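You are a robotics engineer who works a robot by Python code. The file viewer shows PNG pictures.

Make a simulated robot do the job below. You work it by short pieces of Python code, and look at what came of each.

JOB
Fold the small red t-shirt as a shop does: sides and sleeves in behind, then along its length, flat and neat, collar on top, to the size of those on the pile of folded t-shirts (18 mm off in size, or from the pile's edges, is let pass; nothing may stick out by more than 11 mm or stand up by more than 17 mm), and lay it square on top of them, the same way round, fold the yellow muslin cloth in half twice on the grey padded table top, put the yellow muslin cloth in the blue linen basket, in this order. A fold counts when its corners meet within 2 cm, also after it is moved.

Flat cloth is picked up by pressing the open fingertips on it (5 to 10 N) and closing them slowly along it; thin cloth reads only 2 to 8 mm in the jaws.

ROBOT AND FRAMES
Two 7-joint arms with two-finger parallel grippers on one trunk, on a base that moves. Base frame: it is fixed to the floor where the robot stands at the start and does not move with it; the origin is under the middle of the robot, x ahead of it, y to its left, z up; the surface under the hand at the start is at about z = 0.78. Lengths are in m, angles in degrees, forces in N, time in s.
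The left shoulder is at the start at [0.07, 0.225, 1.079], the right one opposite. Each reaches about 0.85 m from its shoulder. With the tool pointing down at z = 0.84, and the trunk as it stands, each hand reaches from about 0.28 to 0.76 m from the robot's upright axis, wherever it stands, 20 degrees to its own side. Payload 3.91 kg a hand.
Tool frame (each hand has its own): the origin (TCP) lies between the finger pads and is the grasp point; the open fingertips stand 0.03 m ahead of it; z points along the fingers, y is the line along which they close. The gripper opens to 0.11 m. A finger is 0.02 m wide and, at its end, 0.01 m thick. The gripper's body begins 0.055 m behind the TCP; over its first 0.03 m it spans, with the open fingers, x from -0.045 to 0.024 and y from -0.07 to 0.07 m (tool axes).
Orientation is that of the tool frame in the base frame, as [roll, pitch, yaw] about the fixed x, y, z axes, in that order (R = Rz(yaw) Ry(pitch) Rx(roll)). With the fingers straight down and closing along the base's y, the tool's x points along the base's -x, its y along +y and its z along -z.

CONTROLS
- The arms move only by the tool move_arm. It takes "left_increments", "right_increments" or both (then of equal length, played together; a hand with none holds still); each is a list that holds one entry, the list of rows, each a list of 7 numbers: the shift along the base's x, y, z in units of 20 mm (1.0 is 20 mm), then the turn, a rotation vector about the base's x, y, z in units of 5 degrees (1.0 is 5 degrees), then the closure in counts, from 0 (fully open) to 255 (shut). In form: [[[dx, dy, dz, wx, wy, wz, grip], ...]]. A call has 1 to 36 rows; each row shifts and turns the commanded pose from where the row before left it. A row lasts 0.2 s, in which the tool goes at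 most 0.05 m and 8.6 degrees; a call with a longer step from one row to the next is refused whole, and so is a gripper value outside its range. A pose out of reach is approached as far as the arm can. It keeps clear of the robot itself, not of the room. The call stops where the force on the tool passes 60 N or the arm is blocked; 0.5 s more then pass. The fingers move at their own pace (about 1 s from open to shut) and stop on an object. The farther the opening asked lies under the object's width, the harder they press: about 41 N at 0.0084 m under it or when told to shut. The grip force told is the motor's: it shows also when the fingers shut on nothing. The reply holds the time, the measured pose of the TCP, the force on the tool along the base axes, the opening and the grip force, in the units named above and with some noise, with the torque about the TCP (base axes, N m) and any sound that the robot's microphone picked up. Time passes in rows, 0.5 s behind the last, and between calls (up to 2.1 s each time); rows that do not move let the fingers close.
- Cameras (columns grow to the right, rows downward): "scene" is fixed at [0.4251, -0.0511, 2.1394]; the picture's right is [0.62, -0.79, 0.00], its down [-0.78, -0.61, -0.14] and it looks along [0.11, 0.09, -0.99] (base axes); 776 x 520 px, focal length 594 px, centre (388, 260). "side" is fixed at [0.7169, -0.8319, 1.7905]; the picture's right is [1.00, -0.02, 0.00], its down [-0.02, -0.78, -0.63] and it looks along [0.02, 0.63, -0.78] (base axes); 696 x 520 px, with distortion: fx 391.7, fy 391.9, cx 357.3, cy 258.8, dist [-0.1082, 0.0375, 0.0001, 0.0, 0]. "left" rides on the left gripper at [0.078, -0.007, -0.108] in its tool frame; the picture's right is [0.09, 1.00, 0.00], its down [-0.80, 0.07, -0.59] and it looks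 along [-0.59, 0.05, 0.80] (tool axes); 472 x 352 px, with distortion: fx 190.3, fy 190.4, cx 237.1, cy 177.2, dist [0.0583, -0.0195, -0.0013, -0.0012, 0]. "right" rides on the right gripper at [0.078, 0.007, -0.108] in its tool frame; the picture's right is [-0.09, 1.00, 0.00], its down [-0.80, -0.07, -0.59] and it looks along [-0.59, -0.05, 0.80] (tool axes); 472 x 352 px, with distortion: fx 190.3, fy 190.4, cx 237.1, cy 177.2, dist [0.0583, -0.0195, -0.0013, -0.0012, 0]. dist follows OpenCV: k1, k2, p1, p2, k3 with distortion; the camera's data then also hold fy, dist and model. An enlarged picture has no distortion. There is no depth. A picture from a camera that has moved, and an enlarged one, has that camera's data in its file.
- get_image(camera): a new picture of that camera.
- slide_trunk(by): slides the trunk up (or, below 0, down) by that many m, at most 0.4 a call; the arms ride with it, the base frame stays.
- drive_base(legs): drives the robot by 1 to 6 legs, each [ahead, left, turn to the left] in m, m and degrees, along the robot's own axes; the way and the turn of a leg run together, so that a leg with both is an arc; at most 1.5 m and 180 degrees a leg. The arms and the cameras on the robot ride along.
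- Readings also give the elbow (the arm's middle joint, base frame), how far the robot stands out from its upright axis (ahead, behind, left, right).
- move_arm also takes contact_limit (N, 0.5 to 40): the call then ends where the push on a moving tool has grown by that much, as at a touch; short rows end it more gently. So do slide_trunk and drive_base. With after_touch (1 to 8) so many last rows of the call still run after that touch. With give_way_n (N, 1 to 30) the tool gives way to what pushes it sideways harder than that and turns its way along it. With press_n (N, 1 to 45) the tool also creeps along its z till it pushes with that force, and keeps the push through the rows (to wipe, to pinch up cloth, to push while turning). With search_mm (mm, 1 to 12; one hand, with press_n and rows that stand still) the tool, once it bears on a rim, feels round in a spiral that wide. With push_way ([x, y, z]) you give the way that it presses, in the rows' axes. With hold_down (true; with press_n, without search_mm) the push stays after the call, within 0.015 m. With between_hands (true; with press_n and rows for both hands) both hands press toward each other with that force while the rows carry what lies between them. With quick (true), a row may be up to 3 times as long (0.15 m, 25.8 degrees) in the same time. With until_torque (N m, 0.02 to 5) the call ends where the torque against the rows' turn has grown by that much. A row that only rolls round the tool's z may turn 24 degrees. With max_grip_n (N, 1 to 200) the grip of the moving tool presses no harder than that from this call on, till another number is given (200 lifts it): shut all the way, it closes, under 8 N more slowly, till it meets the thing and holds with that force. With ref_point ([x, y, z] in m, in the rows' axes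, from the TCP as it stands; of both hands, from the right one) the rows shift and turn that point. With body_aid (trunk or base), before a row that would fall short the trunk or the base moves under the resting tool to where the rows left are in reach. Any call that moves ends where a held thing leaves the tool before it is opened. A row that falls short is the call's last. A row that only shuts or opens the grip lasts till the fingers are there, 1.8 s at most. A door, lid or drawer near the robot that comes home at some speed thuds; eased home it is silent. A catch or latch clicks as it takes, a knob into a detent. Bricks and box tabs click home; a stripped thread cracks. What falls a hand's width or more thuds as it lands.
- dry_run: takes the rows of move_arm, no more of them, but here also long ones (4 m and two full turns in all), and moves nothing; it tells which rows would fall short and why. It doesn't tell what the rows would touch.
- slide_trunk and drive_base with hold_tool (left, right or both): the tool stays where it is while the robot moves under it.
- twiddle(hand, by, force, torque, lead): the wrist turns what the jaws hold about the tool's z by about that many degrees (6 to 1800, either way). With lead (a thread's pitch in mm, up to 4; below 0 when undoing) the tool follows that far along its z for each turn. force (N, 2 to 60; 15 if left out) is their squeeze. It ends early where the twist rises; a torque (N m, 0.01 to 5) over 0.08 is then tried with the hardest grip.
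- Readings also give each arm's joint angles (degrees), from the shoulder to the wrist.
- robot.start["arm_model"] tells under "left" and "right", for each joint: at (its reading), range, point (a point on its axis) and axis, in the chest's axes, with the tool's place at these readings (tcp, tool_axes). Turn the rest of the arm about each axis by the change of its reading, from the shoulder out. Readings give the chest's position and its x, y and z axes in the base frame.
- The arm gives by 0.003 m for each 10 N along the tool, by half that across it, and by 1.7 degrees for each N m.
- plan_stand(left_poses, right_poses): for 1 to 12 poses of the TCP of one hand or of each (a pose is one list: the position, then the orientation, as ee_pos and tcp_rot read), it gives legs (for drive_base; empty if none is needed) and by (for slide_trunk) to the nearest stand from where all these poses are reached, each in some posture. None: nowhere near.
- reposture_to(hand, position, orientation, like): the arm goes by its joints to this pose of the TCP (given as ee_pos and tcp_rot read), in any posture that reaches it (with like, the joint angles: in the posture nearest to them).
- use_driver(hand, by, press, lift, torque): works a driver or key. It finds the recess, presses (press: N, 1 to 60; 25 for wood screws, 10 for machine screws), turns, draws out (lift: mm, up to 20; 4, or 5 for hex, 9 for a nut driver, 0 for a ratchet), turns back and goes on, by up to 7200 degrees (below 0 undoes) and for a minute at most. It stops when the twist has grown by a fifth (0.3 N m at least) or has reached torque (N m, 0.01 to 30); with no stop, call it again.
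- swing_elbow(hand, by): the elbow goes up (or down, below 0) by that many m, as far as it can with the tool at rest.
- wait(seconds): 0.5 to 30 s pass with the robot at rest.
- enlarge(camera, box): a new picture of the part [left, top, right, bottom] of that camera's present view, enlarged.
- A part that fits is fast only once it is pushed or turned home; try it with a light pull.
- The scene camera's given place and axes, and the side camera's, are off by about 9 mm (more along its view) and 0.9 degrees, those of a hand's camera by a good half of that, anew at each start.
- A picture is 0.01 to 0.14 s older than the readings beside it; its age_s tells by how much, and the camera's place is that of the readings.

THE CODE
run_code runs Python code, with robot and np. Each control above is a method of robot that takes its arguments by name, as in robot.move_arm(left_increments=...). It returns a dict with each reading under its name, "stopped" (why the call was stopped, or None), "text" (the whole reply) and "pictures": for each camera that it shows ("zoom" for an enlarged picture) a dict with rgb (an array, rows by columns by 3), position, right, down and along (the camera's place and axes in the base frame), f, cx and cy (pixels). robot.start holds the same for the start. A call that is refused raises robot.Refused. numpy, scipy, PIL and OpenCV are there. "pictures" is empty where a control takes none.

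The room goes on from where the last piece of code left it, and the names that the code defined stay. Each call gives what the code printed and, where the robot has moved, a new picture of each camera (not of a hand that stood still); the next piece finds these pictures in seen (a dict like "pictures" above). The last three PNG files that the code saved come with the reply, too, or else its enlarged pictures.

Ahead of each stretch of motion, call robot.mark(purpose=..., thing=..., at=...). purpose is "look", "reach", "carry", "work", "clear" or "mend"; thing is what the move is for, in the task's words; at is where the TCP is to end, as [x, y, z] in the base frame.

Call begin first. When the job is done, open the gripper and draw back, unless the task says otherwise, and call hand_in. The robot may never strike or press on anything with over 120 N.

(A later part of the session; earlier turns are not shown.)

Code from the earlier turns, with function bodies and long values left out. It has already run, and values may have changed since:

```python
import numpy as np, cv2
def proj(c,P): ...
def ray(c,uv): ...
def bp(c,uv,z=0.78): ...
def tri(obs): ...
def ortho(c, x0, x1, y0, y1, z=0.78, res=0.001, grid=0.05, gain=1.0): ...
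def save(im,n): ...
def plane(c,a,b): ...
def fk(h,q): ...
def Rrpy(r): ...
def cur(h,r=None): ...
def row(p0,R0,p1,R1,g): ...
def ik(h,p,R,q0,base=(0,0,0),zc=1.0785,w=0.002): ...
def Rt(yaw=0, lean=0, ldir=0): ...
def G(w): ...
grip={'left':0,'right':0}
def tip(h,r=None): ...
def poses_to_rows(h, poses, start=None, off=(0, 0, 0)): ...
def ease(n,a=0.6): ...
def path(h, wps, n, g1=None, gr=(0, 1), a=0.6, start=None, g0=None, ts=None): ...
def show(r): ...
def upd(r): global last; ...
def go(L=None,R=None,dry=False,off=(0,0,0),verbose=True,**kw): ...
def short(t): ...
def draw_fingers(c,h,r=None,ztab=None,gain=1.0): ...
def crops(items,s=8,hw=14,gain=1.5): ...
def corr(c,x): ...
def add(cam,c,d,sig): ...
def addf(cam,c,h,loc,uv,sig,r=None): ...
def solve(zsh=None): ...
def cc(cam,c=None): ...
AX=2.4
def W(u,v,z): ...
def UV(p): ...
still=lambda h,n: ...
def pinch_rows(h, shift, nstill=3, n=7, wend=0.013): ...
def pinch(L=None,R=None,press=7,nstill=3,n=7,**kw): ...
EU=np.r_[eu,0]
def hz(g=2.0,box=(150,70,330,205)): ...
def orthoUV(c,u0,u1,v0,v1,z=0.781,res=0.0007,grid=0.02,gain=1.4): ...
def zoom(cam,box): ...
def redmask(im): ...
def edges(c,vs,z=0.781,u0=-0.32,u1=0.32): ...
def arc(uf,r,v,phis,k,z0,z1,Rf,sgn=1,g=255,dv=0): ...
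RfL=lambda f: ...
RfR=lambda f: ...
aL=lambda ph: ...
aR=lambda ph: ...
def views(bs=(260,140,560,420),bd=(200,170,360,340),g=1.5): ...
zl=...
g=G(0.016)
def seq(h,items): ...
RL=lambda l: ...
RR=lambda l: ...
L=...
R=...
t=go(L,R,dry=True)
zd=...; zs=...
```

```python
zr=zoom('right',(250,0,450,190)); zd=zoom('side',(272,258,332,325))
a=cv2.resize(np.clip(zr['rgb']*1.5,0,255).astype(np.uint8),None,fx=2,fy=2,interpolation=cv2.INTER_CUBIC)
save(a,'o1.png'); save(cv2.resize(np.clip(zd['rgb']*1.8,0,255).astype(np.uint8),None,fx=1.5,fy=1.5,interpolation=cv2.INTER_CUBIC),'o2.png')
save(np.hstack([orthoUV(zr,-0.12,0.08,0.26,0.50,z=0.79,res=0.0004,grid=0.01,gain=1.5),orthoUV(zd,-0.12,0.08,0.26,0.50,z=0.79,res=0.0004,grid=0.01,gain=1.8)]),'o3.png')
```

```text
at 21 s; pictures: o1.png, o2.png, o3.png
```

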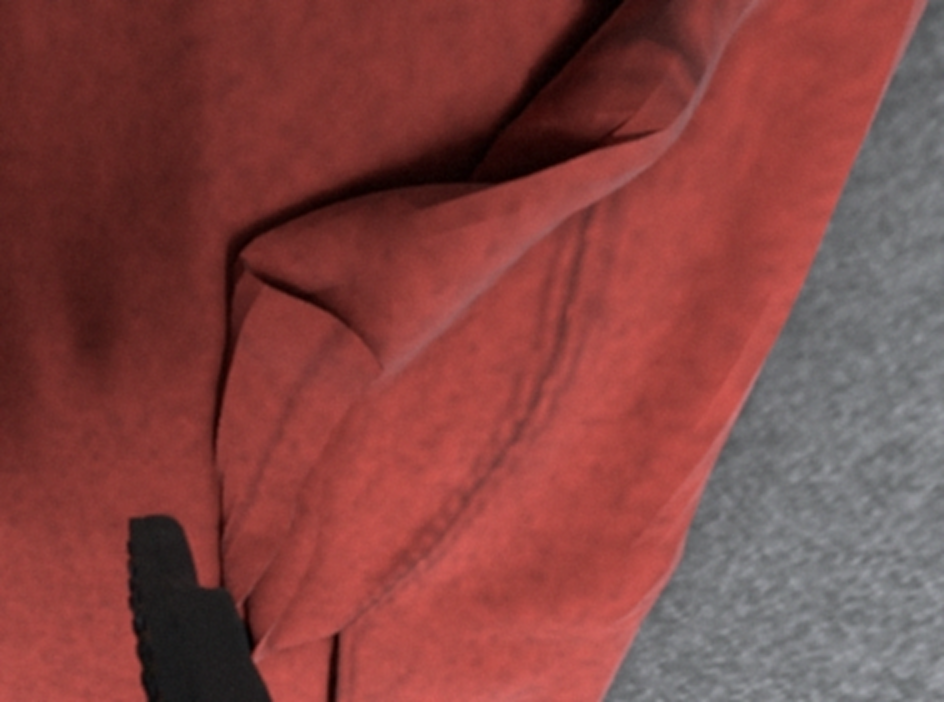

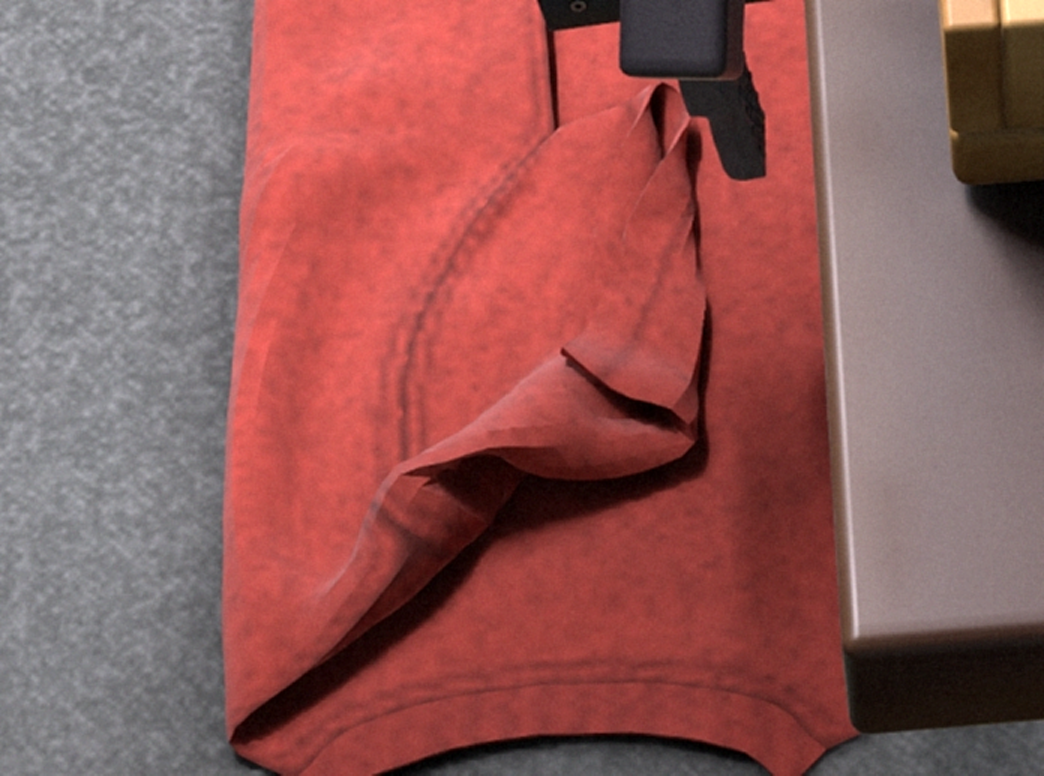

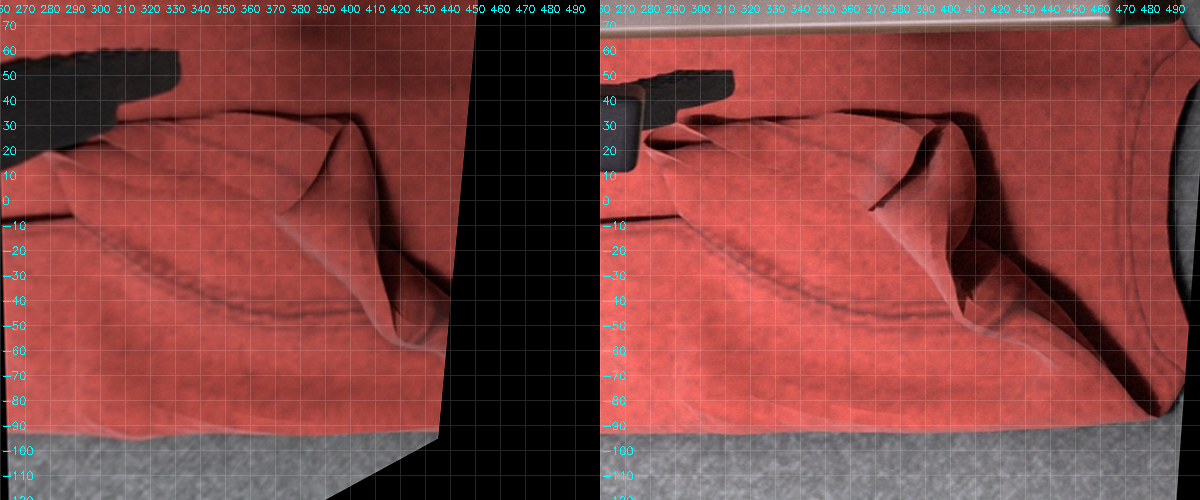

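```python
def tuv(obs):
    P,e=tri(obs); return np.r_[UV(P)[0],P[2]].round(4),e
for n,a,b in [('tip',(386,372),(563,350)),('corner',(243,258),(696,437)),('stand',(668,130),(398,470)),('notch',(610,140),(425,483)),('pit',(340,632),(557,130)),('fold',(492,184),(500,455)),('cuffend',(252,662),(655,85))]:
    print(n,*tuv([(zr,np.array(a)/2),(zd,np.array(b)/1.5)]))
# points along the top edge: intersect the two viewing surfaces
A=np.array([(386,372),(440,330),(500,278),(560,228),(620,186),(668,140)])/2
Bs=np.array([(563,350),(530,375),(495,403),(460,432),(425,452),(398,468)])/1.5
Bd=np.vstack([np.linspace(Bs[i],Bs[i+1],20) for i in range(len(Bs)-1)])
for a in A:
    res=[tuv([(zr,a),(zd,b)]) for b in Bd]; k=np.argmin([np.abs(np.array(e)).sum() for _,e in res]); print(res[k])
```

```text
tip [-0.0034  0.3742  0.7995] [array([-2.1, -0.9]), array([-2.4, -1. ])]
corner [0.0316 0.3996 0.7911] [array([-1.6,  0.1]), array([-1.7,  0.1])]
stand [-0.0432  0.4193  0.8132] [array([0.1, 0.1]), array([0.3, 0.2])]
notch [-0.0374  0.4181  0.8046] [array([-0.3, -0. ]), array([-0.,  0.])]
pit [-0.0065  0.2912  0.7903] [array([-0.9, -2. ]), array([-1.3, -2.8])]
fold [-0.0173  0.4121  0.8061] [array([1.2, 0.5]), array([1.4, 0.7])]
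cuffend [0.0227 0.2928 0.8096] [array([-0.8, -1.5]), array([-1.1, -2. ])]
(array([-0.0073,  0.3707,  0.7891]), [array([-0.1,  0. ]), array([0. , 0.1])])
(array([-0.0183,  0.3804,  0.789 ]), [array([-0.2, -0.1]), array([-0.1,  0. ])])
(array([-0.0286,  0.3917,  0.7911]), [array([-0.1, -0. ]), array([0. , 0.1])])
(array([-0.0352,  0.4025,  0.7989]), [array([-0.3, -0.1]), array([-0.1, -0. ])])
(array([-0.0436,  0.4097,  0.8012]), [array([-0.1,  0. ]), array([0.1, 0.1])])
(array([-0.0437,  0.4179,  0.8125]), [array([-1. , -0.5]), array([-0.7, -0.4])])
at 21 s; pictures: none, as the robot has not moved
```

```python
L=path('left',[(W(0.160,0.018,0.80),Rt(-90+AX,2,AX))],8,g1=G(0.034),gr=(0,0.3))
R=path('right',[(W(0.02,0.378,0.85),Rt(65)),(W(-0.016,0.390,0.818),Rt(46))],8,g1=G(0.029),gr=(0,0.3))
t=go(L,R,dry=True); print(t)
print(go(L+[(W(0.160,0.018,0.781),Rt(-90+AX,2,AX),G(0.034))],None,dry=True))
if t.startswith('every'):
    robot.mark(purpose="mend",thing="small red t-shirt",at=list(W(-0.016,0.390,0.82)))
    r=go(L,R)
    zl=zoom('left',(160,80,340,215)); zr=zoom('right',(130,50,330,200)); zd=zoom('side',(272,258,332,325))
    save(cv2.resize(np.hstack([draw_fingers(zl,'left',ztab=0.782,gain=2),draw_fingers(zr,'right',ztab=0.79,gain=1.8)]),None,fx=1.5,fy=1.5),'o1.png')
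    save(draw_fingers(zd,'right',ztab=0.79,gain=1.8),'o2.png')
```

```text
every row is in reach
every row is in reach
t 23.7 stopped None
  left tip [0.7246 0.2236 0.8005] rot [177.9, -0.1, 92.6] F [1.0, -0.6, -0.8] w 0.0355 gf 0.0 q [101.9, 6.3, -137.9, 33.5, -69.1, 43.5, 34.0]
  right tip [ 0.5662 -0.1555  0.819 ] rot [-179.6, 0.3, -133.9] F [1.4, 2.2, -1.3] w 0.0285 gf 0.1 q [113.2, 30.2, -116.4, 92.4, -74.6, 18.6, 104.2]
  base [0.0402, 0.0016, -0.1] chest [0.048, 0.0002, 1.0784]
at 24 s; pictures: scene, right, left, side, o1.png, o2.png
```

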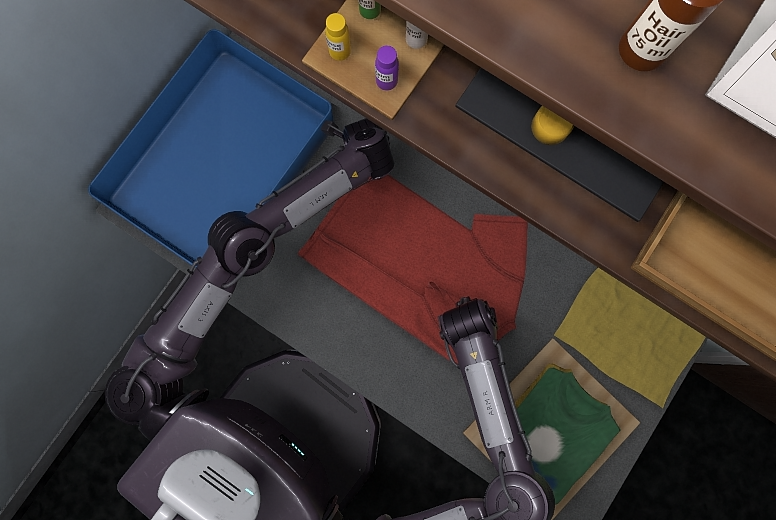

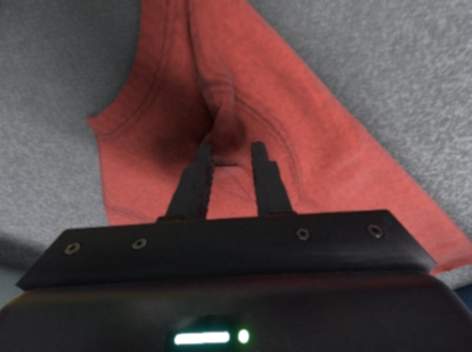

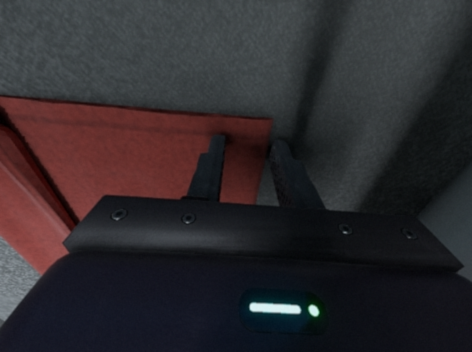

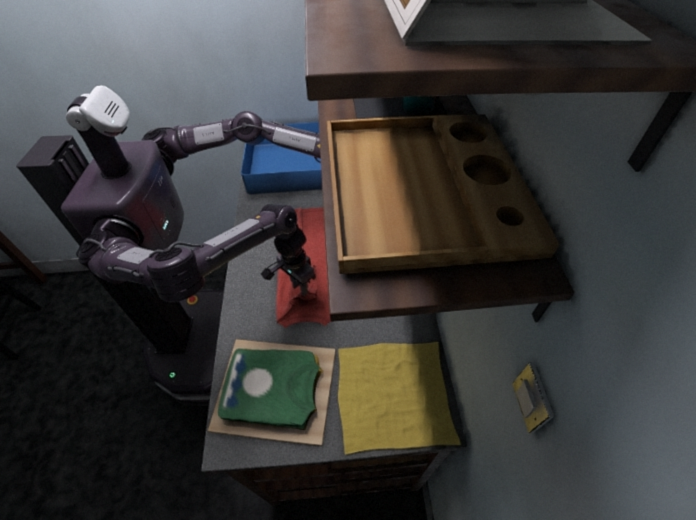

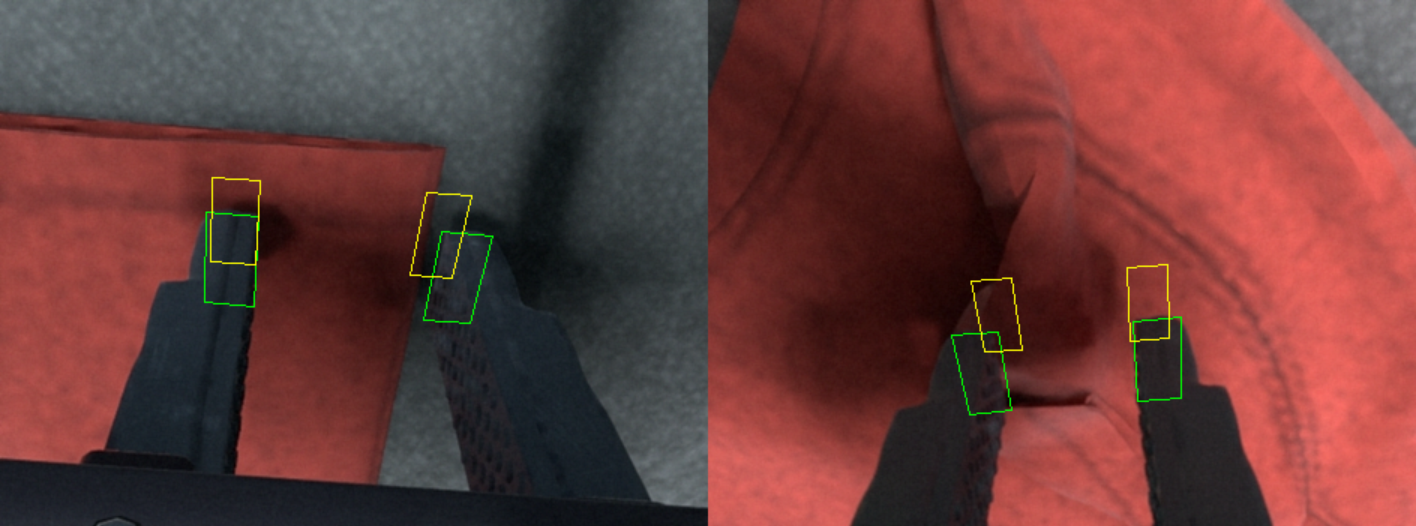

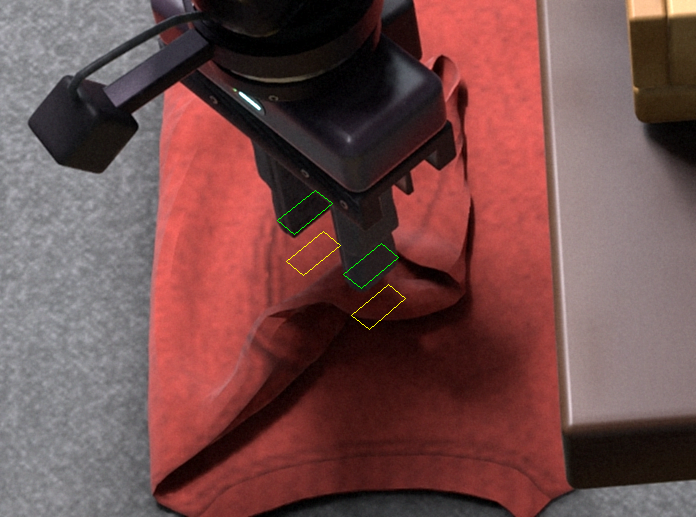

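```python
print(tuv([(zr,((1092-708)/1.5,398/1.5)),(zd,(563/1.5,350/1.5))]))
c=W(-0.0145,0.3835,0.789)
R=path('right',[(W(-0.0145,0.3835,0.805),Rt(46)),(c,Rt(46))],5)
r=go(None,R,contact_limit=6)
if r['stopped'] is None:
    p,Rr=tip('right'),cur('right')[1]
    r=upd(robot.move_arm(right_increments=[[[0,0,0,0,0,0,g] for g in (G(0.024),G(0.019),G(0.014),255,255,255)]])); grip['right']=255; show(r)
zr=zoom('right',(150,60,320,190)); zd=zoom('side',(272,258,332,325))
save(np.hstack([cv2.resize(np.clip(zr['rgb']*1.9,0,255).astype(np.uint8),(693,517)),np.clip(zd['rgb']*1.8,0,255).astype(np.uint8)]),'o1.png')
```

```text
(array([-0.0023,  0.3732,  0.7982]), [array([-0.6, -1.6]), array([ 0.7, -1.4])])
t 25.4 stopped None
  left tip [0.7248 0.2236 0.8006] rot [177.9, -0.1, 92.7] F [1.1, -0.7, -0.6] w 0.0355 gf 0.1 q [101.9, 6.3, -137.9, 33.4, -69.1, 43.6, 34.0]
  right tip [ 0.5671 -0.1494  0.7889] rot [179.8, -0.2, -133.9] F [0.2, -0.9, 0.2] w 0.0285 gf 0.0 q [110.2, 28.3, -118.2, 90.8, -71.4, 17.4, 104.9]
  base [0.0402, 0.0016, -0.1] chest [0.0482, -0.0, 1.0788]
t 27.3 stopped None
  left tip [0.7248 0.2235 0.8006] rot [177.9, -0.1, 92.7] F [1.1, -0.7, -0.6] w 0.0355 gf 0.0 q [101.9, 6.3, -138.0, 33.4, -69.1, 43.6, 34.0]
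  right tip [ 0.5659 -0.1494  0.7889] rot [179.7, -0.4, -134.4] F [1.1, 1.3, -1.4] w 0.0023 gf 40.9 q [110.1, 28.4, -118.1, 90.8, -71.7, 17.4, 105.3]
  base [0.0402, 0.0016, -0.1] chest [0.0482, -0.0, 1.0788]
at 27 s; pictures: scene, right, side, o1.png
```

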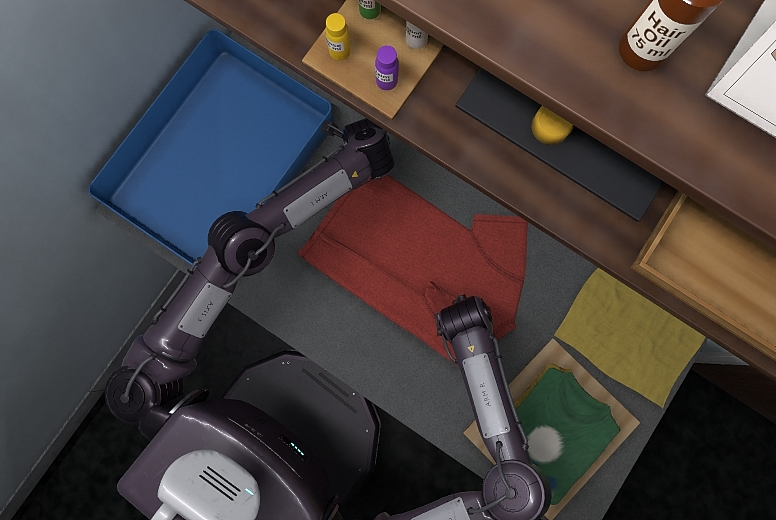

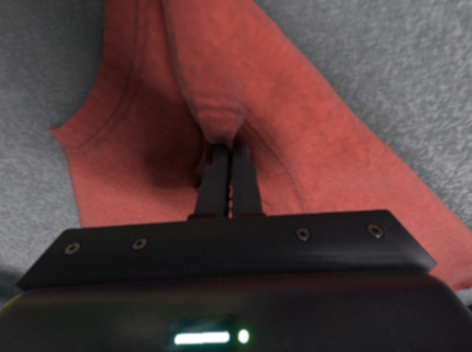

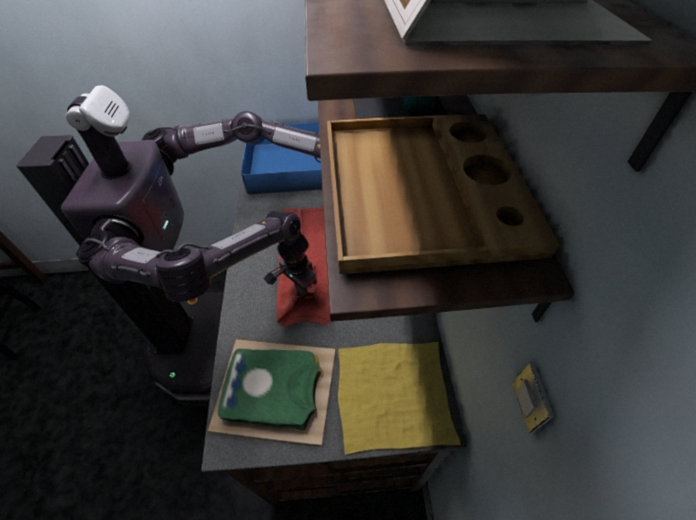

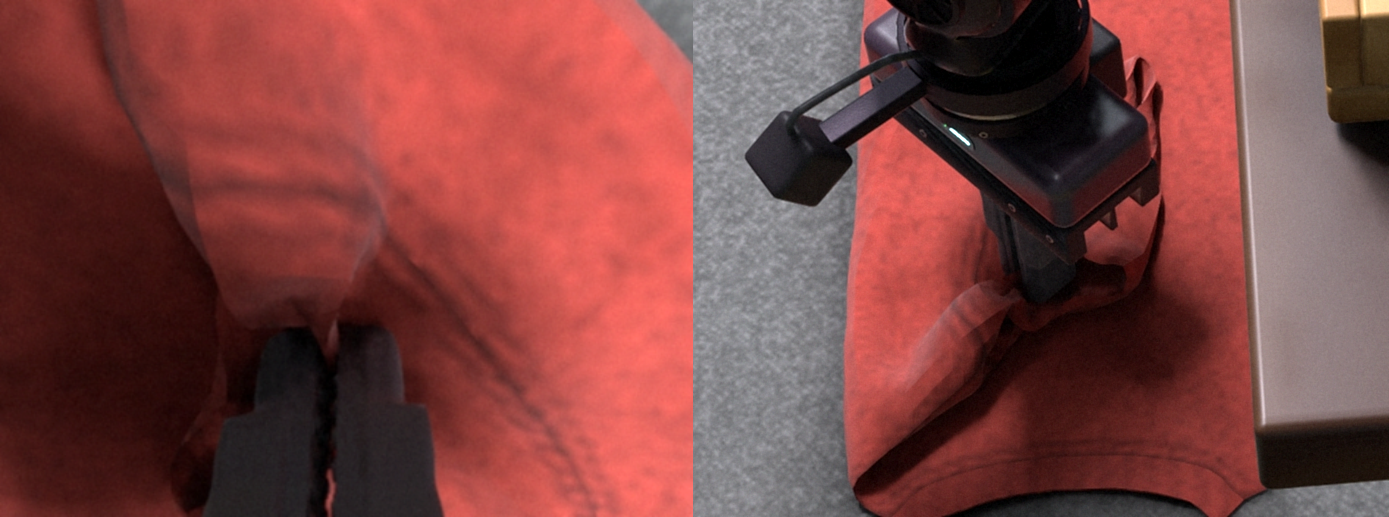

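```python
robot.mark(purpose="mend",thing="small red t-shirt",at=list(W(0.062,0.383,0.835)))
R=path('right',[(W(-0.002,0.385,0.815),Rt(44)),(W(0.028,0.386,0.832),Rt(40)),(W(0.060,0.384,0.812),Rt(35))],10)
r=go(None,R)
zr=zoom('right',(110,20,370,215)); zd=zoom('side',(272,258,332,325))
save(np.hstack([cv2.resize(np.clip(zr['rgb']*1.7,0,255).astype(np.uint8),(693,517)),np.clip(zd['rgb']*1.8,0,255).astype(np.uint8)]),'o1.png')
save(orthoUV(zoom('scene',(260,140,560,420)),-0.2,0.2,-0.05,0.55,z=0.784),'o2.png')
```

```text
t 29.8 stopped None
  left tip [0.7245 0.2233 0.8003] rot [177.9, -0.1, 92.6] F [1.7, -0.8, -4.8] w 0.0355 gf 0.1 q [101.9, 6.5, -137.5, 33.9, -69.1, 43.1, 34.1]
  right tip [ 0.6415 -0.1466  0.8116] rot [-179.8, 0.2, -144.6] F [0.8, 1.6, -0.2] w 0.0023 gf 41.6 q [110.2, 17.0, -122.7, 68.7, -71.7, 27.0, 105.2]
  base [0.0402, 0.0016, -0.1] chest [0.0485, 0.0001, 1.0793]
at 30 s; pictures: scene, right, side, o1.png, o2.png
```

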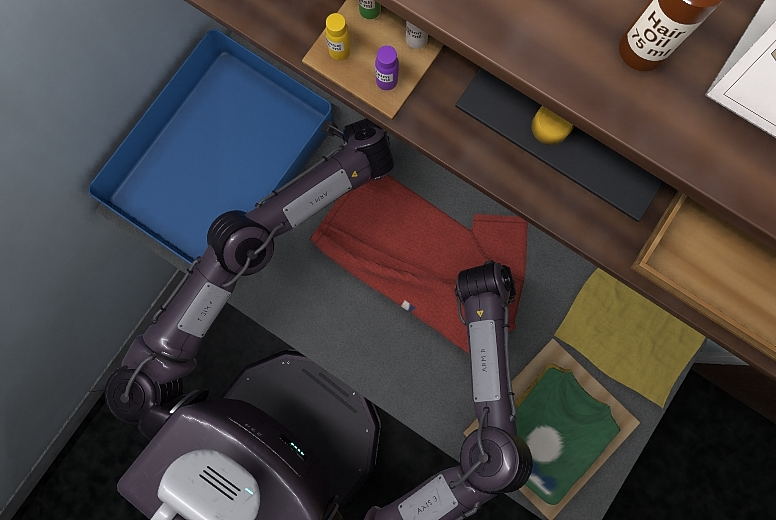

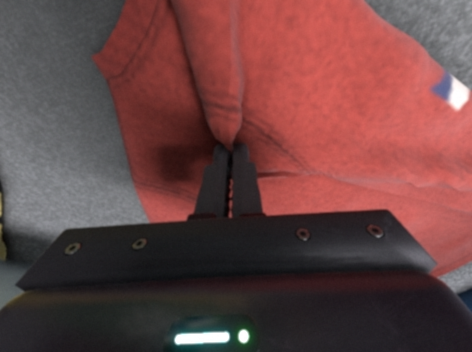

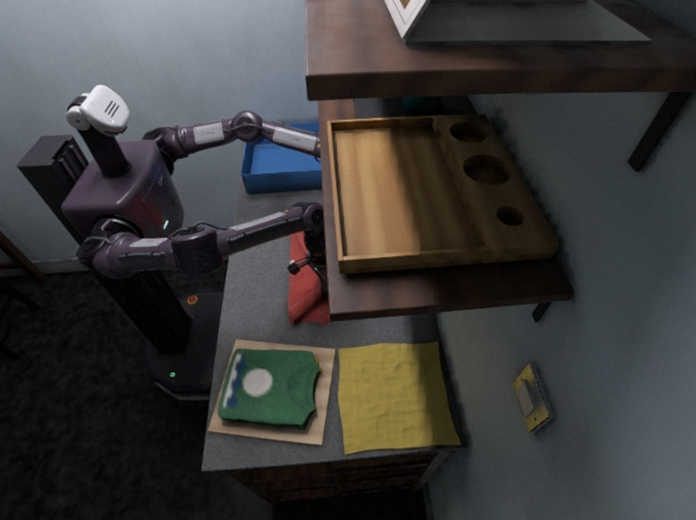

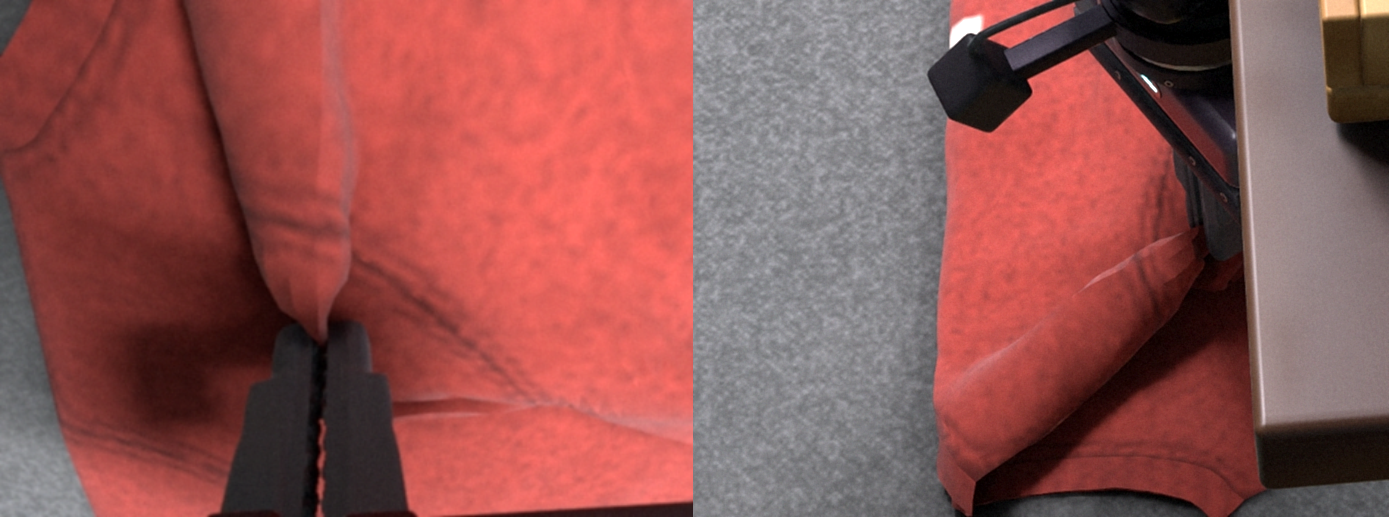

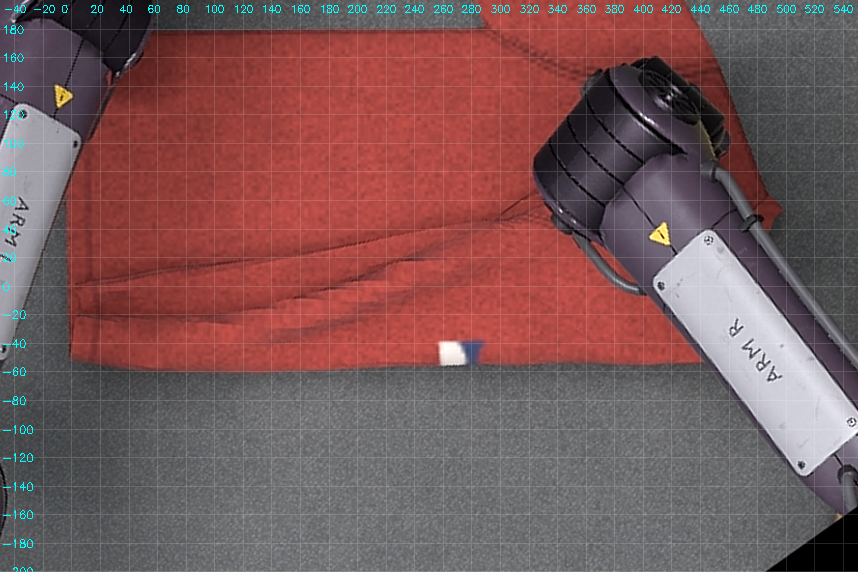

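```python
l=cc('left',robot.get_image(camera='left')['pictures']['left'])
zl=zoom('left',(0,60,200,260)); zs=zoom('scene',(295,200,425,310)); zs2=zoom('scene',(400,240,540,380)); zd=zoom('side',(265,200,345,330))
def B(c,g=1.8,s=1.0): return cv2.resize(np.clip(c['rgb']*g,0,255).astype(np.uint8),None,fx=s,fy=s,interpolation=cv2.INTER_CUBIC)
save(B(zl,2.4,2),'o1.png'); save(np.hstack([B(zs,1.7),B(zs2,1.7)]),'o2.png'); save(B(zd,1.8,1.6),'o3.png')
```

```text
at 30 s; pictures: o1.png, o2.png, o3.png
```

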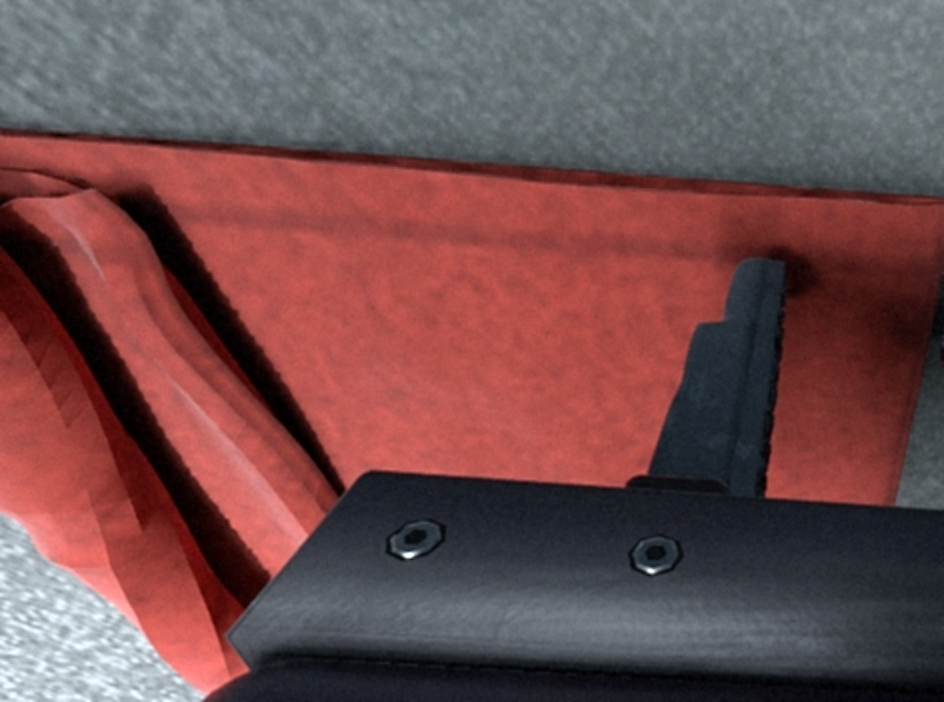

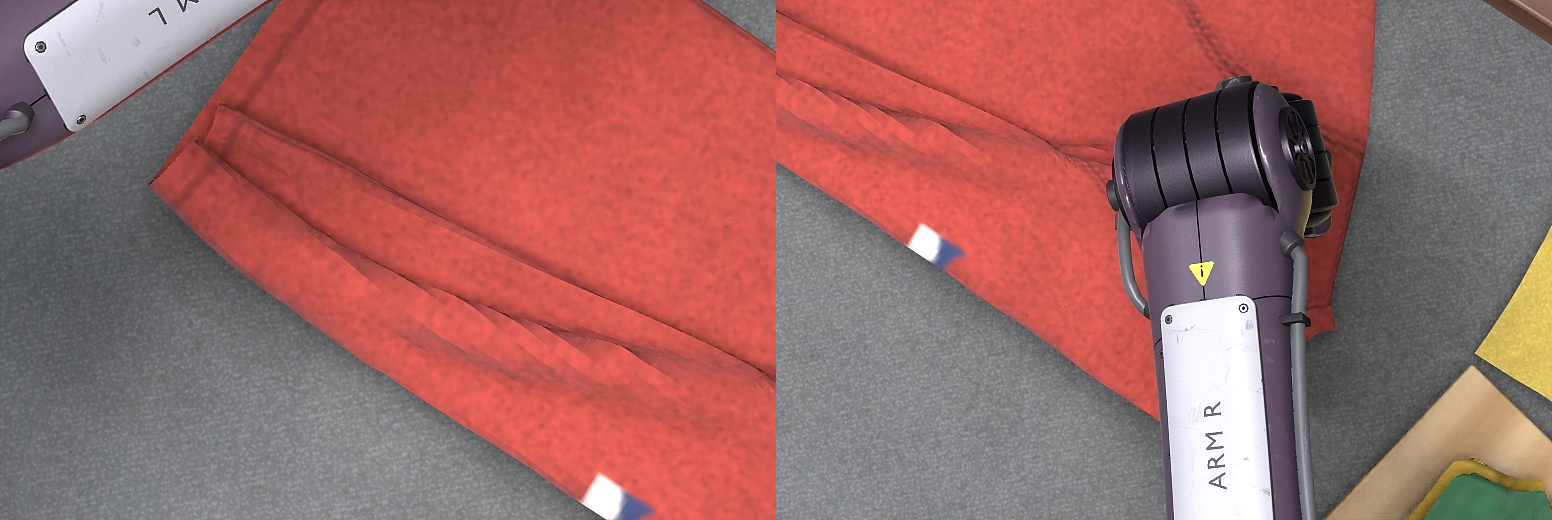

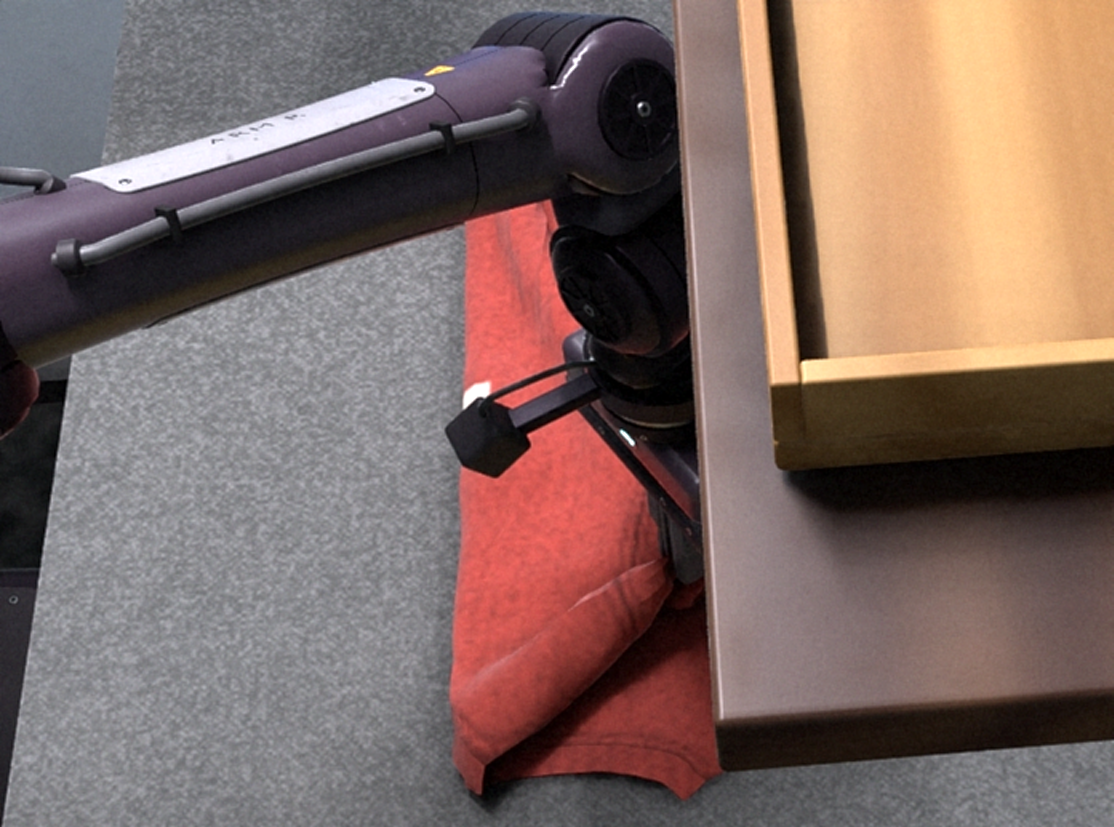

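```python
robot.mark(purpose="mend",thing="small red t-shirt",at=list(W(-0.003,0.022,0.82)))
L=path('left',[(W(0.09,0.02,0.825),Rt(-90+AX)),(W(-0.002,0.022,0.815),Rt(-90+AX))],7,g1=G(0.028),gr=(0,0.3))
r=go(L,None)
zl=zoom('left',(150,60,330,195))
save(cv2.resize(draw_fingers(zl,'left',ztab=0.785,gain=2.3),None,fx=2,fy=2,interpolation=cv2.INTER_CUBIC),'o1.png')
save(orthoUV(zl,-0.07,0.05,-0.03,0.08,z=0.786,res=0.0002,grid=0.01,gain=2.3),'o2.png')
```

```text
t 32.4 stopped None
  left tip [0.5644 0.2127 0.8147] rot [179.8, 0.2, 92.1] F [1.6, 1.7, -1.8] w 0.0285 gf 0.1 q [115.4, 37.6, -120.6, 94.1, -73.7, 18.5, 56.0]
  right tip [ 0.6417 -0.1457  0.8118] rot [-179.8, 0.2, -144.6] F [1.6, 1.9, -1.1] w 0.0023 gf 41.4 q [110.2, 16.8, -122.8, 68.3, -71.8, 27.2, 105.0]
  base [0.0402, 0.0016, -0.1] chest [0.0479, 0.0004, 1.0785]
at 32 s; pictures: scene, left, side, o1.png, o2.png
```

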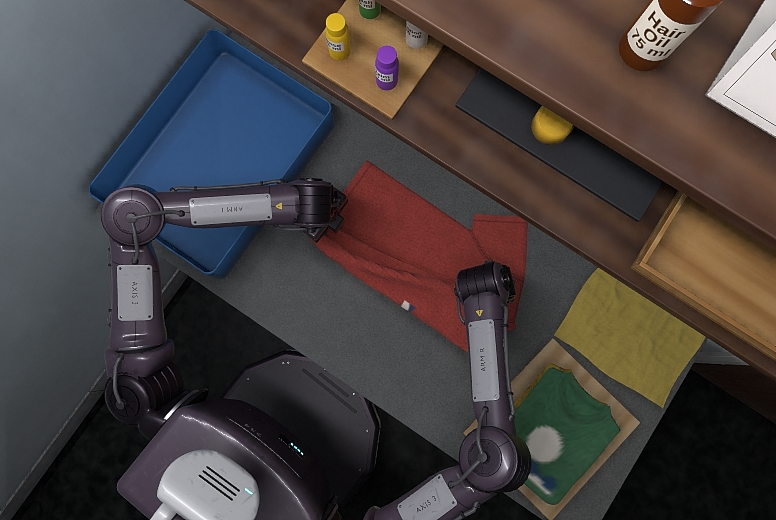

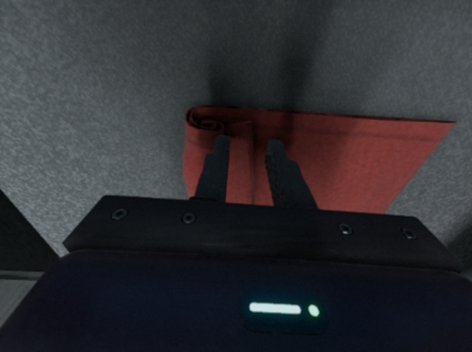

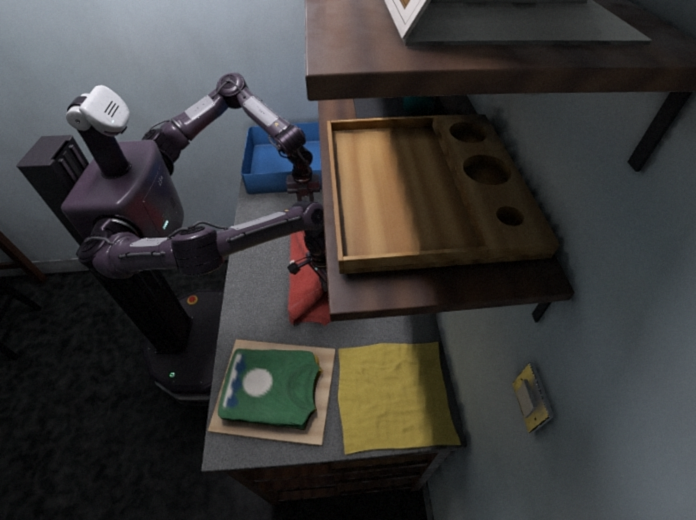

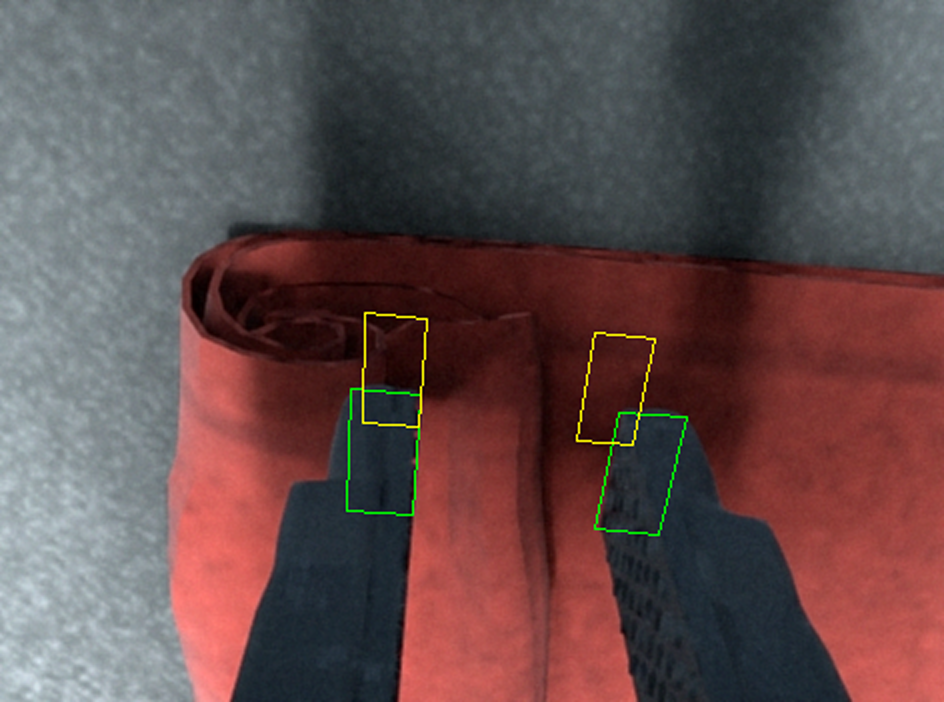

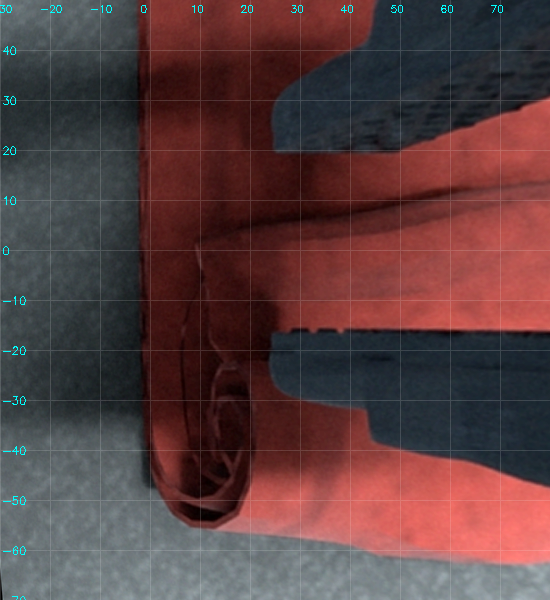

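```python
L=path('left',[(W(0.000,0.021,0.80),Rt(-90+AX)),(W(0.000,0.021,0.7838),Rt(-90+AX))],5)
r=go(L,None,contact_limit=5)
gs=[G(0.024),G(0.019),G(0.014),255,255,255]; sh=[0,0.002,0.002,0.002,0.002,0]
r=upd(robot.move_arm(left_increments=[[list(-EU*s/0.02)+[0,0,0,g] for s,g in zip(sh,gs)]])); grip['left']=255; show(r)
zl=zoom('left',(170,80,310,185)); save(B(zl,2.3,2),'o1.png')
```

```text
t 34.5 stopped stopped in row 5 (left hand): the force on the tool changed by as much as was asked; the commanded pose now lies on the row's line, as far along as the tool got
  left tip [0.5658 0.2132 0.7872] rot [-179.8, -0.2, 92.6] F [1.6, 1.0, 1.0] w 0.0285 gf 0.0 q [111.9, 36.7, -121.2, 92.6, -71.7, 16.4, 56.4]
  right tip [ 0.6414 -0.1456  0.8119] rot [-179.8, 0.2, -144.6] F [0.6, 1.7, -1.4] w 0.0023 gf 41.0 q [110.2, 16.8, -122.8, 68.3, -71.8, 27.2, 105.0]
  base [0.0402, 0.0016, -0.1] chest [0.0475, 0.0005, 1.0785]
t 36.2 stopped None
  left tip [0.5577 0.213  0.7868] rot [-179.9, -0.1, 92.6] F [1.6, 0.4, -0.2] w 0.0023 gf 41.4 q [112.1, 38.1, -120.9, 95.0, -71.8, 15.5, 57.4]
  right tip [ 0.6417 -0.1457  0.8119] rot [-179.8, 0.2, -144.6] F [0.7, 1.8, -1.2] w 0.0023 gf 40.7 q [110.2, 16.8, -122.8, 68.3, -71.8, 27.2, 105.1]
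  base [0.0402, 0.0016, -0.1] chest [0.0478, 0.0005, 1.0785]
at 36 s; pictures: scene, left, side, o1.png
```

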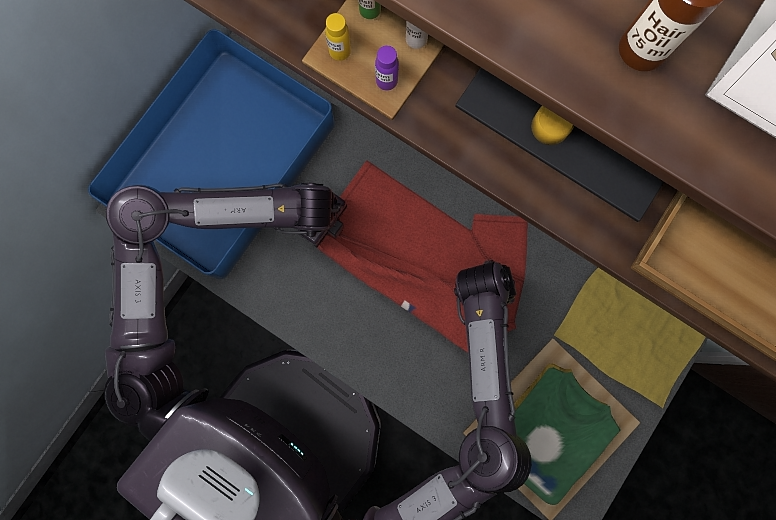

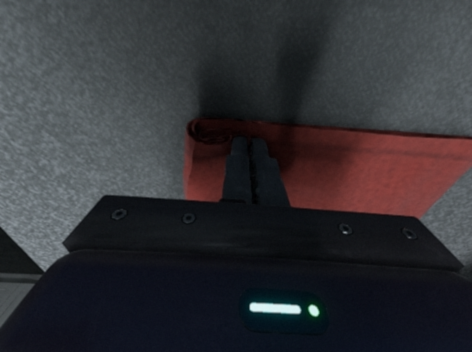

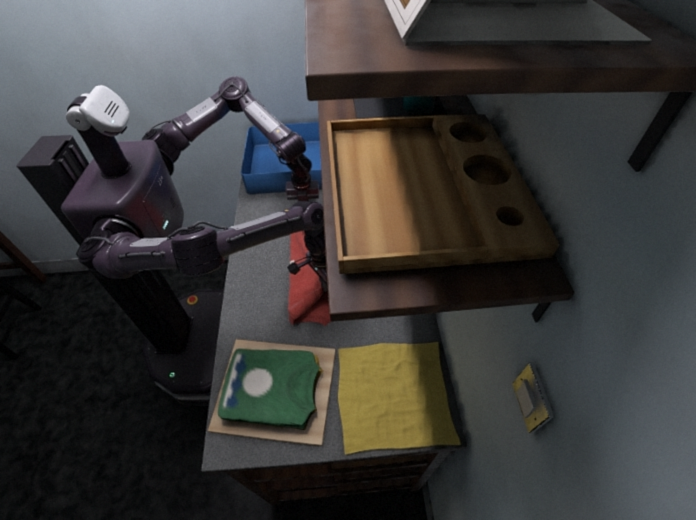

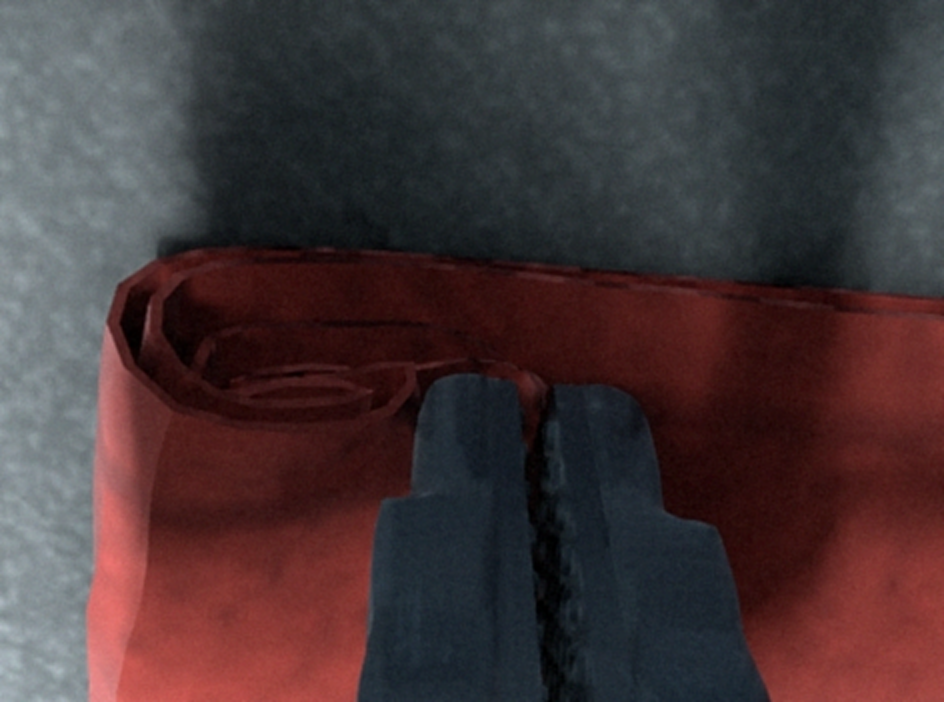

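```python
robot.mark(purpose="mend",thing="small red t-shirt",at=list(W(-0.07,0.02,0.915)))
L=path('left',[(W(-0.015,0.021,0.84),Rt(-90+AX)),(W(-0.07,0.02,0.885),Rt(-90+AX))],10)
R=path('right',[(W(0.015,0.388,0.86),Rt(50)),(W(-0.07,0.395,0.888),Rt(75))],10)
t=go(L,R,dry=True); print(t)
r=go(L,R)
_=hz(box=(110,20,370,215)); _=views(bd=(240,190,345,335))
```

```text
every row is in reach
t 38.8 stopped None
  left tip [0.4961 0.2112 0.8847] rot [-179.9, -0.1, 92.6] F [2.4, 1.5, -0.7] w 0.0023 gf 41.4 q [133.8, 42.2, -126.5, 111.4, -74.5, 27.1, 65.3]
  right tip [ 0.5117 -0.1632  0.8882] rot [-180.0, -0.1, -105.0] F [0.9, 2.0, -0.7] w 0.0023 gf 41.0 q [131.3, 33.7, -123.6, 106.9, -72.1, 29.3, 82.8]
  base [0.0402, 0.0016, -0.1] chest [0.0467, 0.0002, 1.079]
at 40 s; pictures: scene, right, left, side, hz.png, v.png
```

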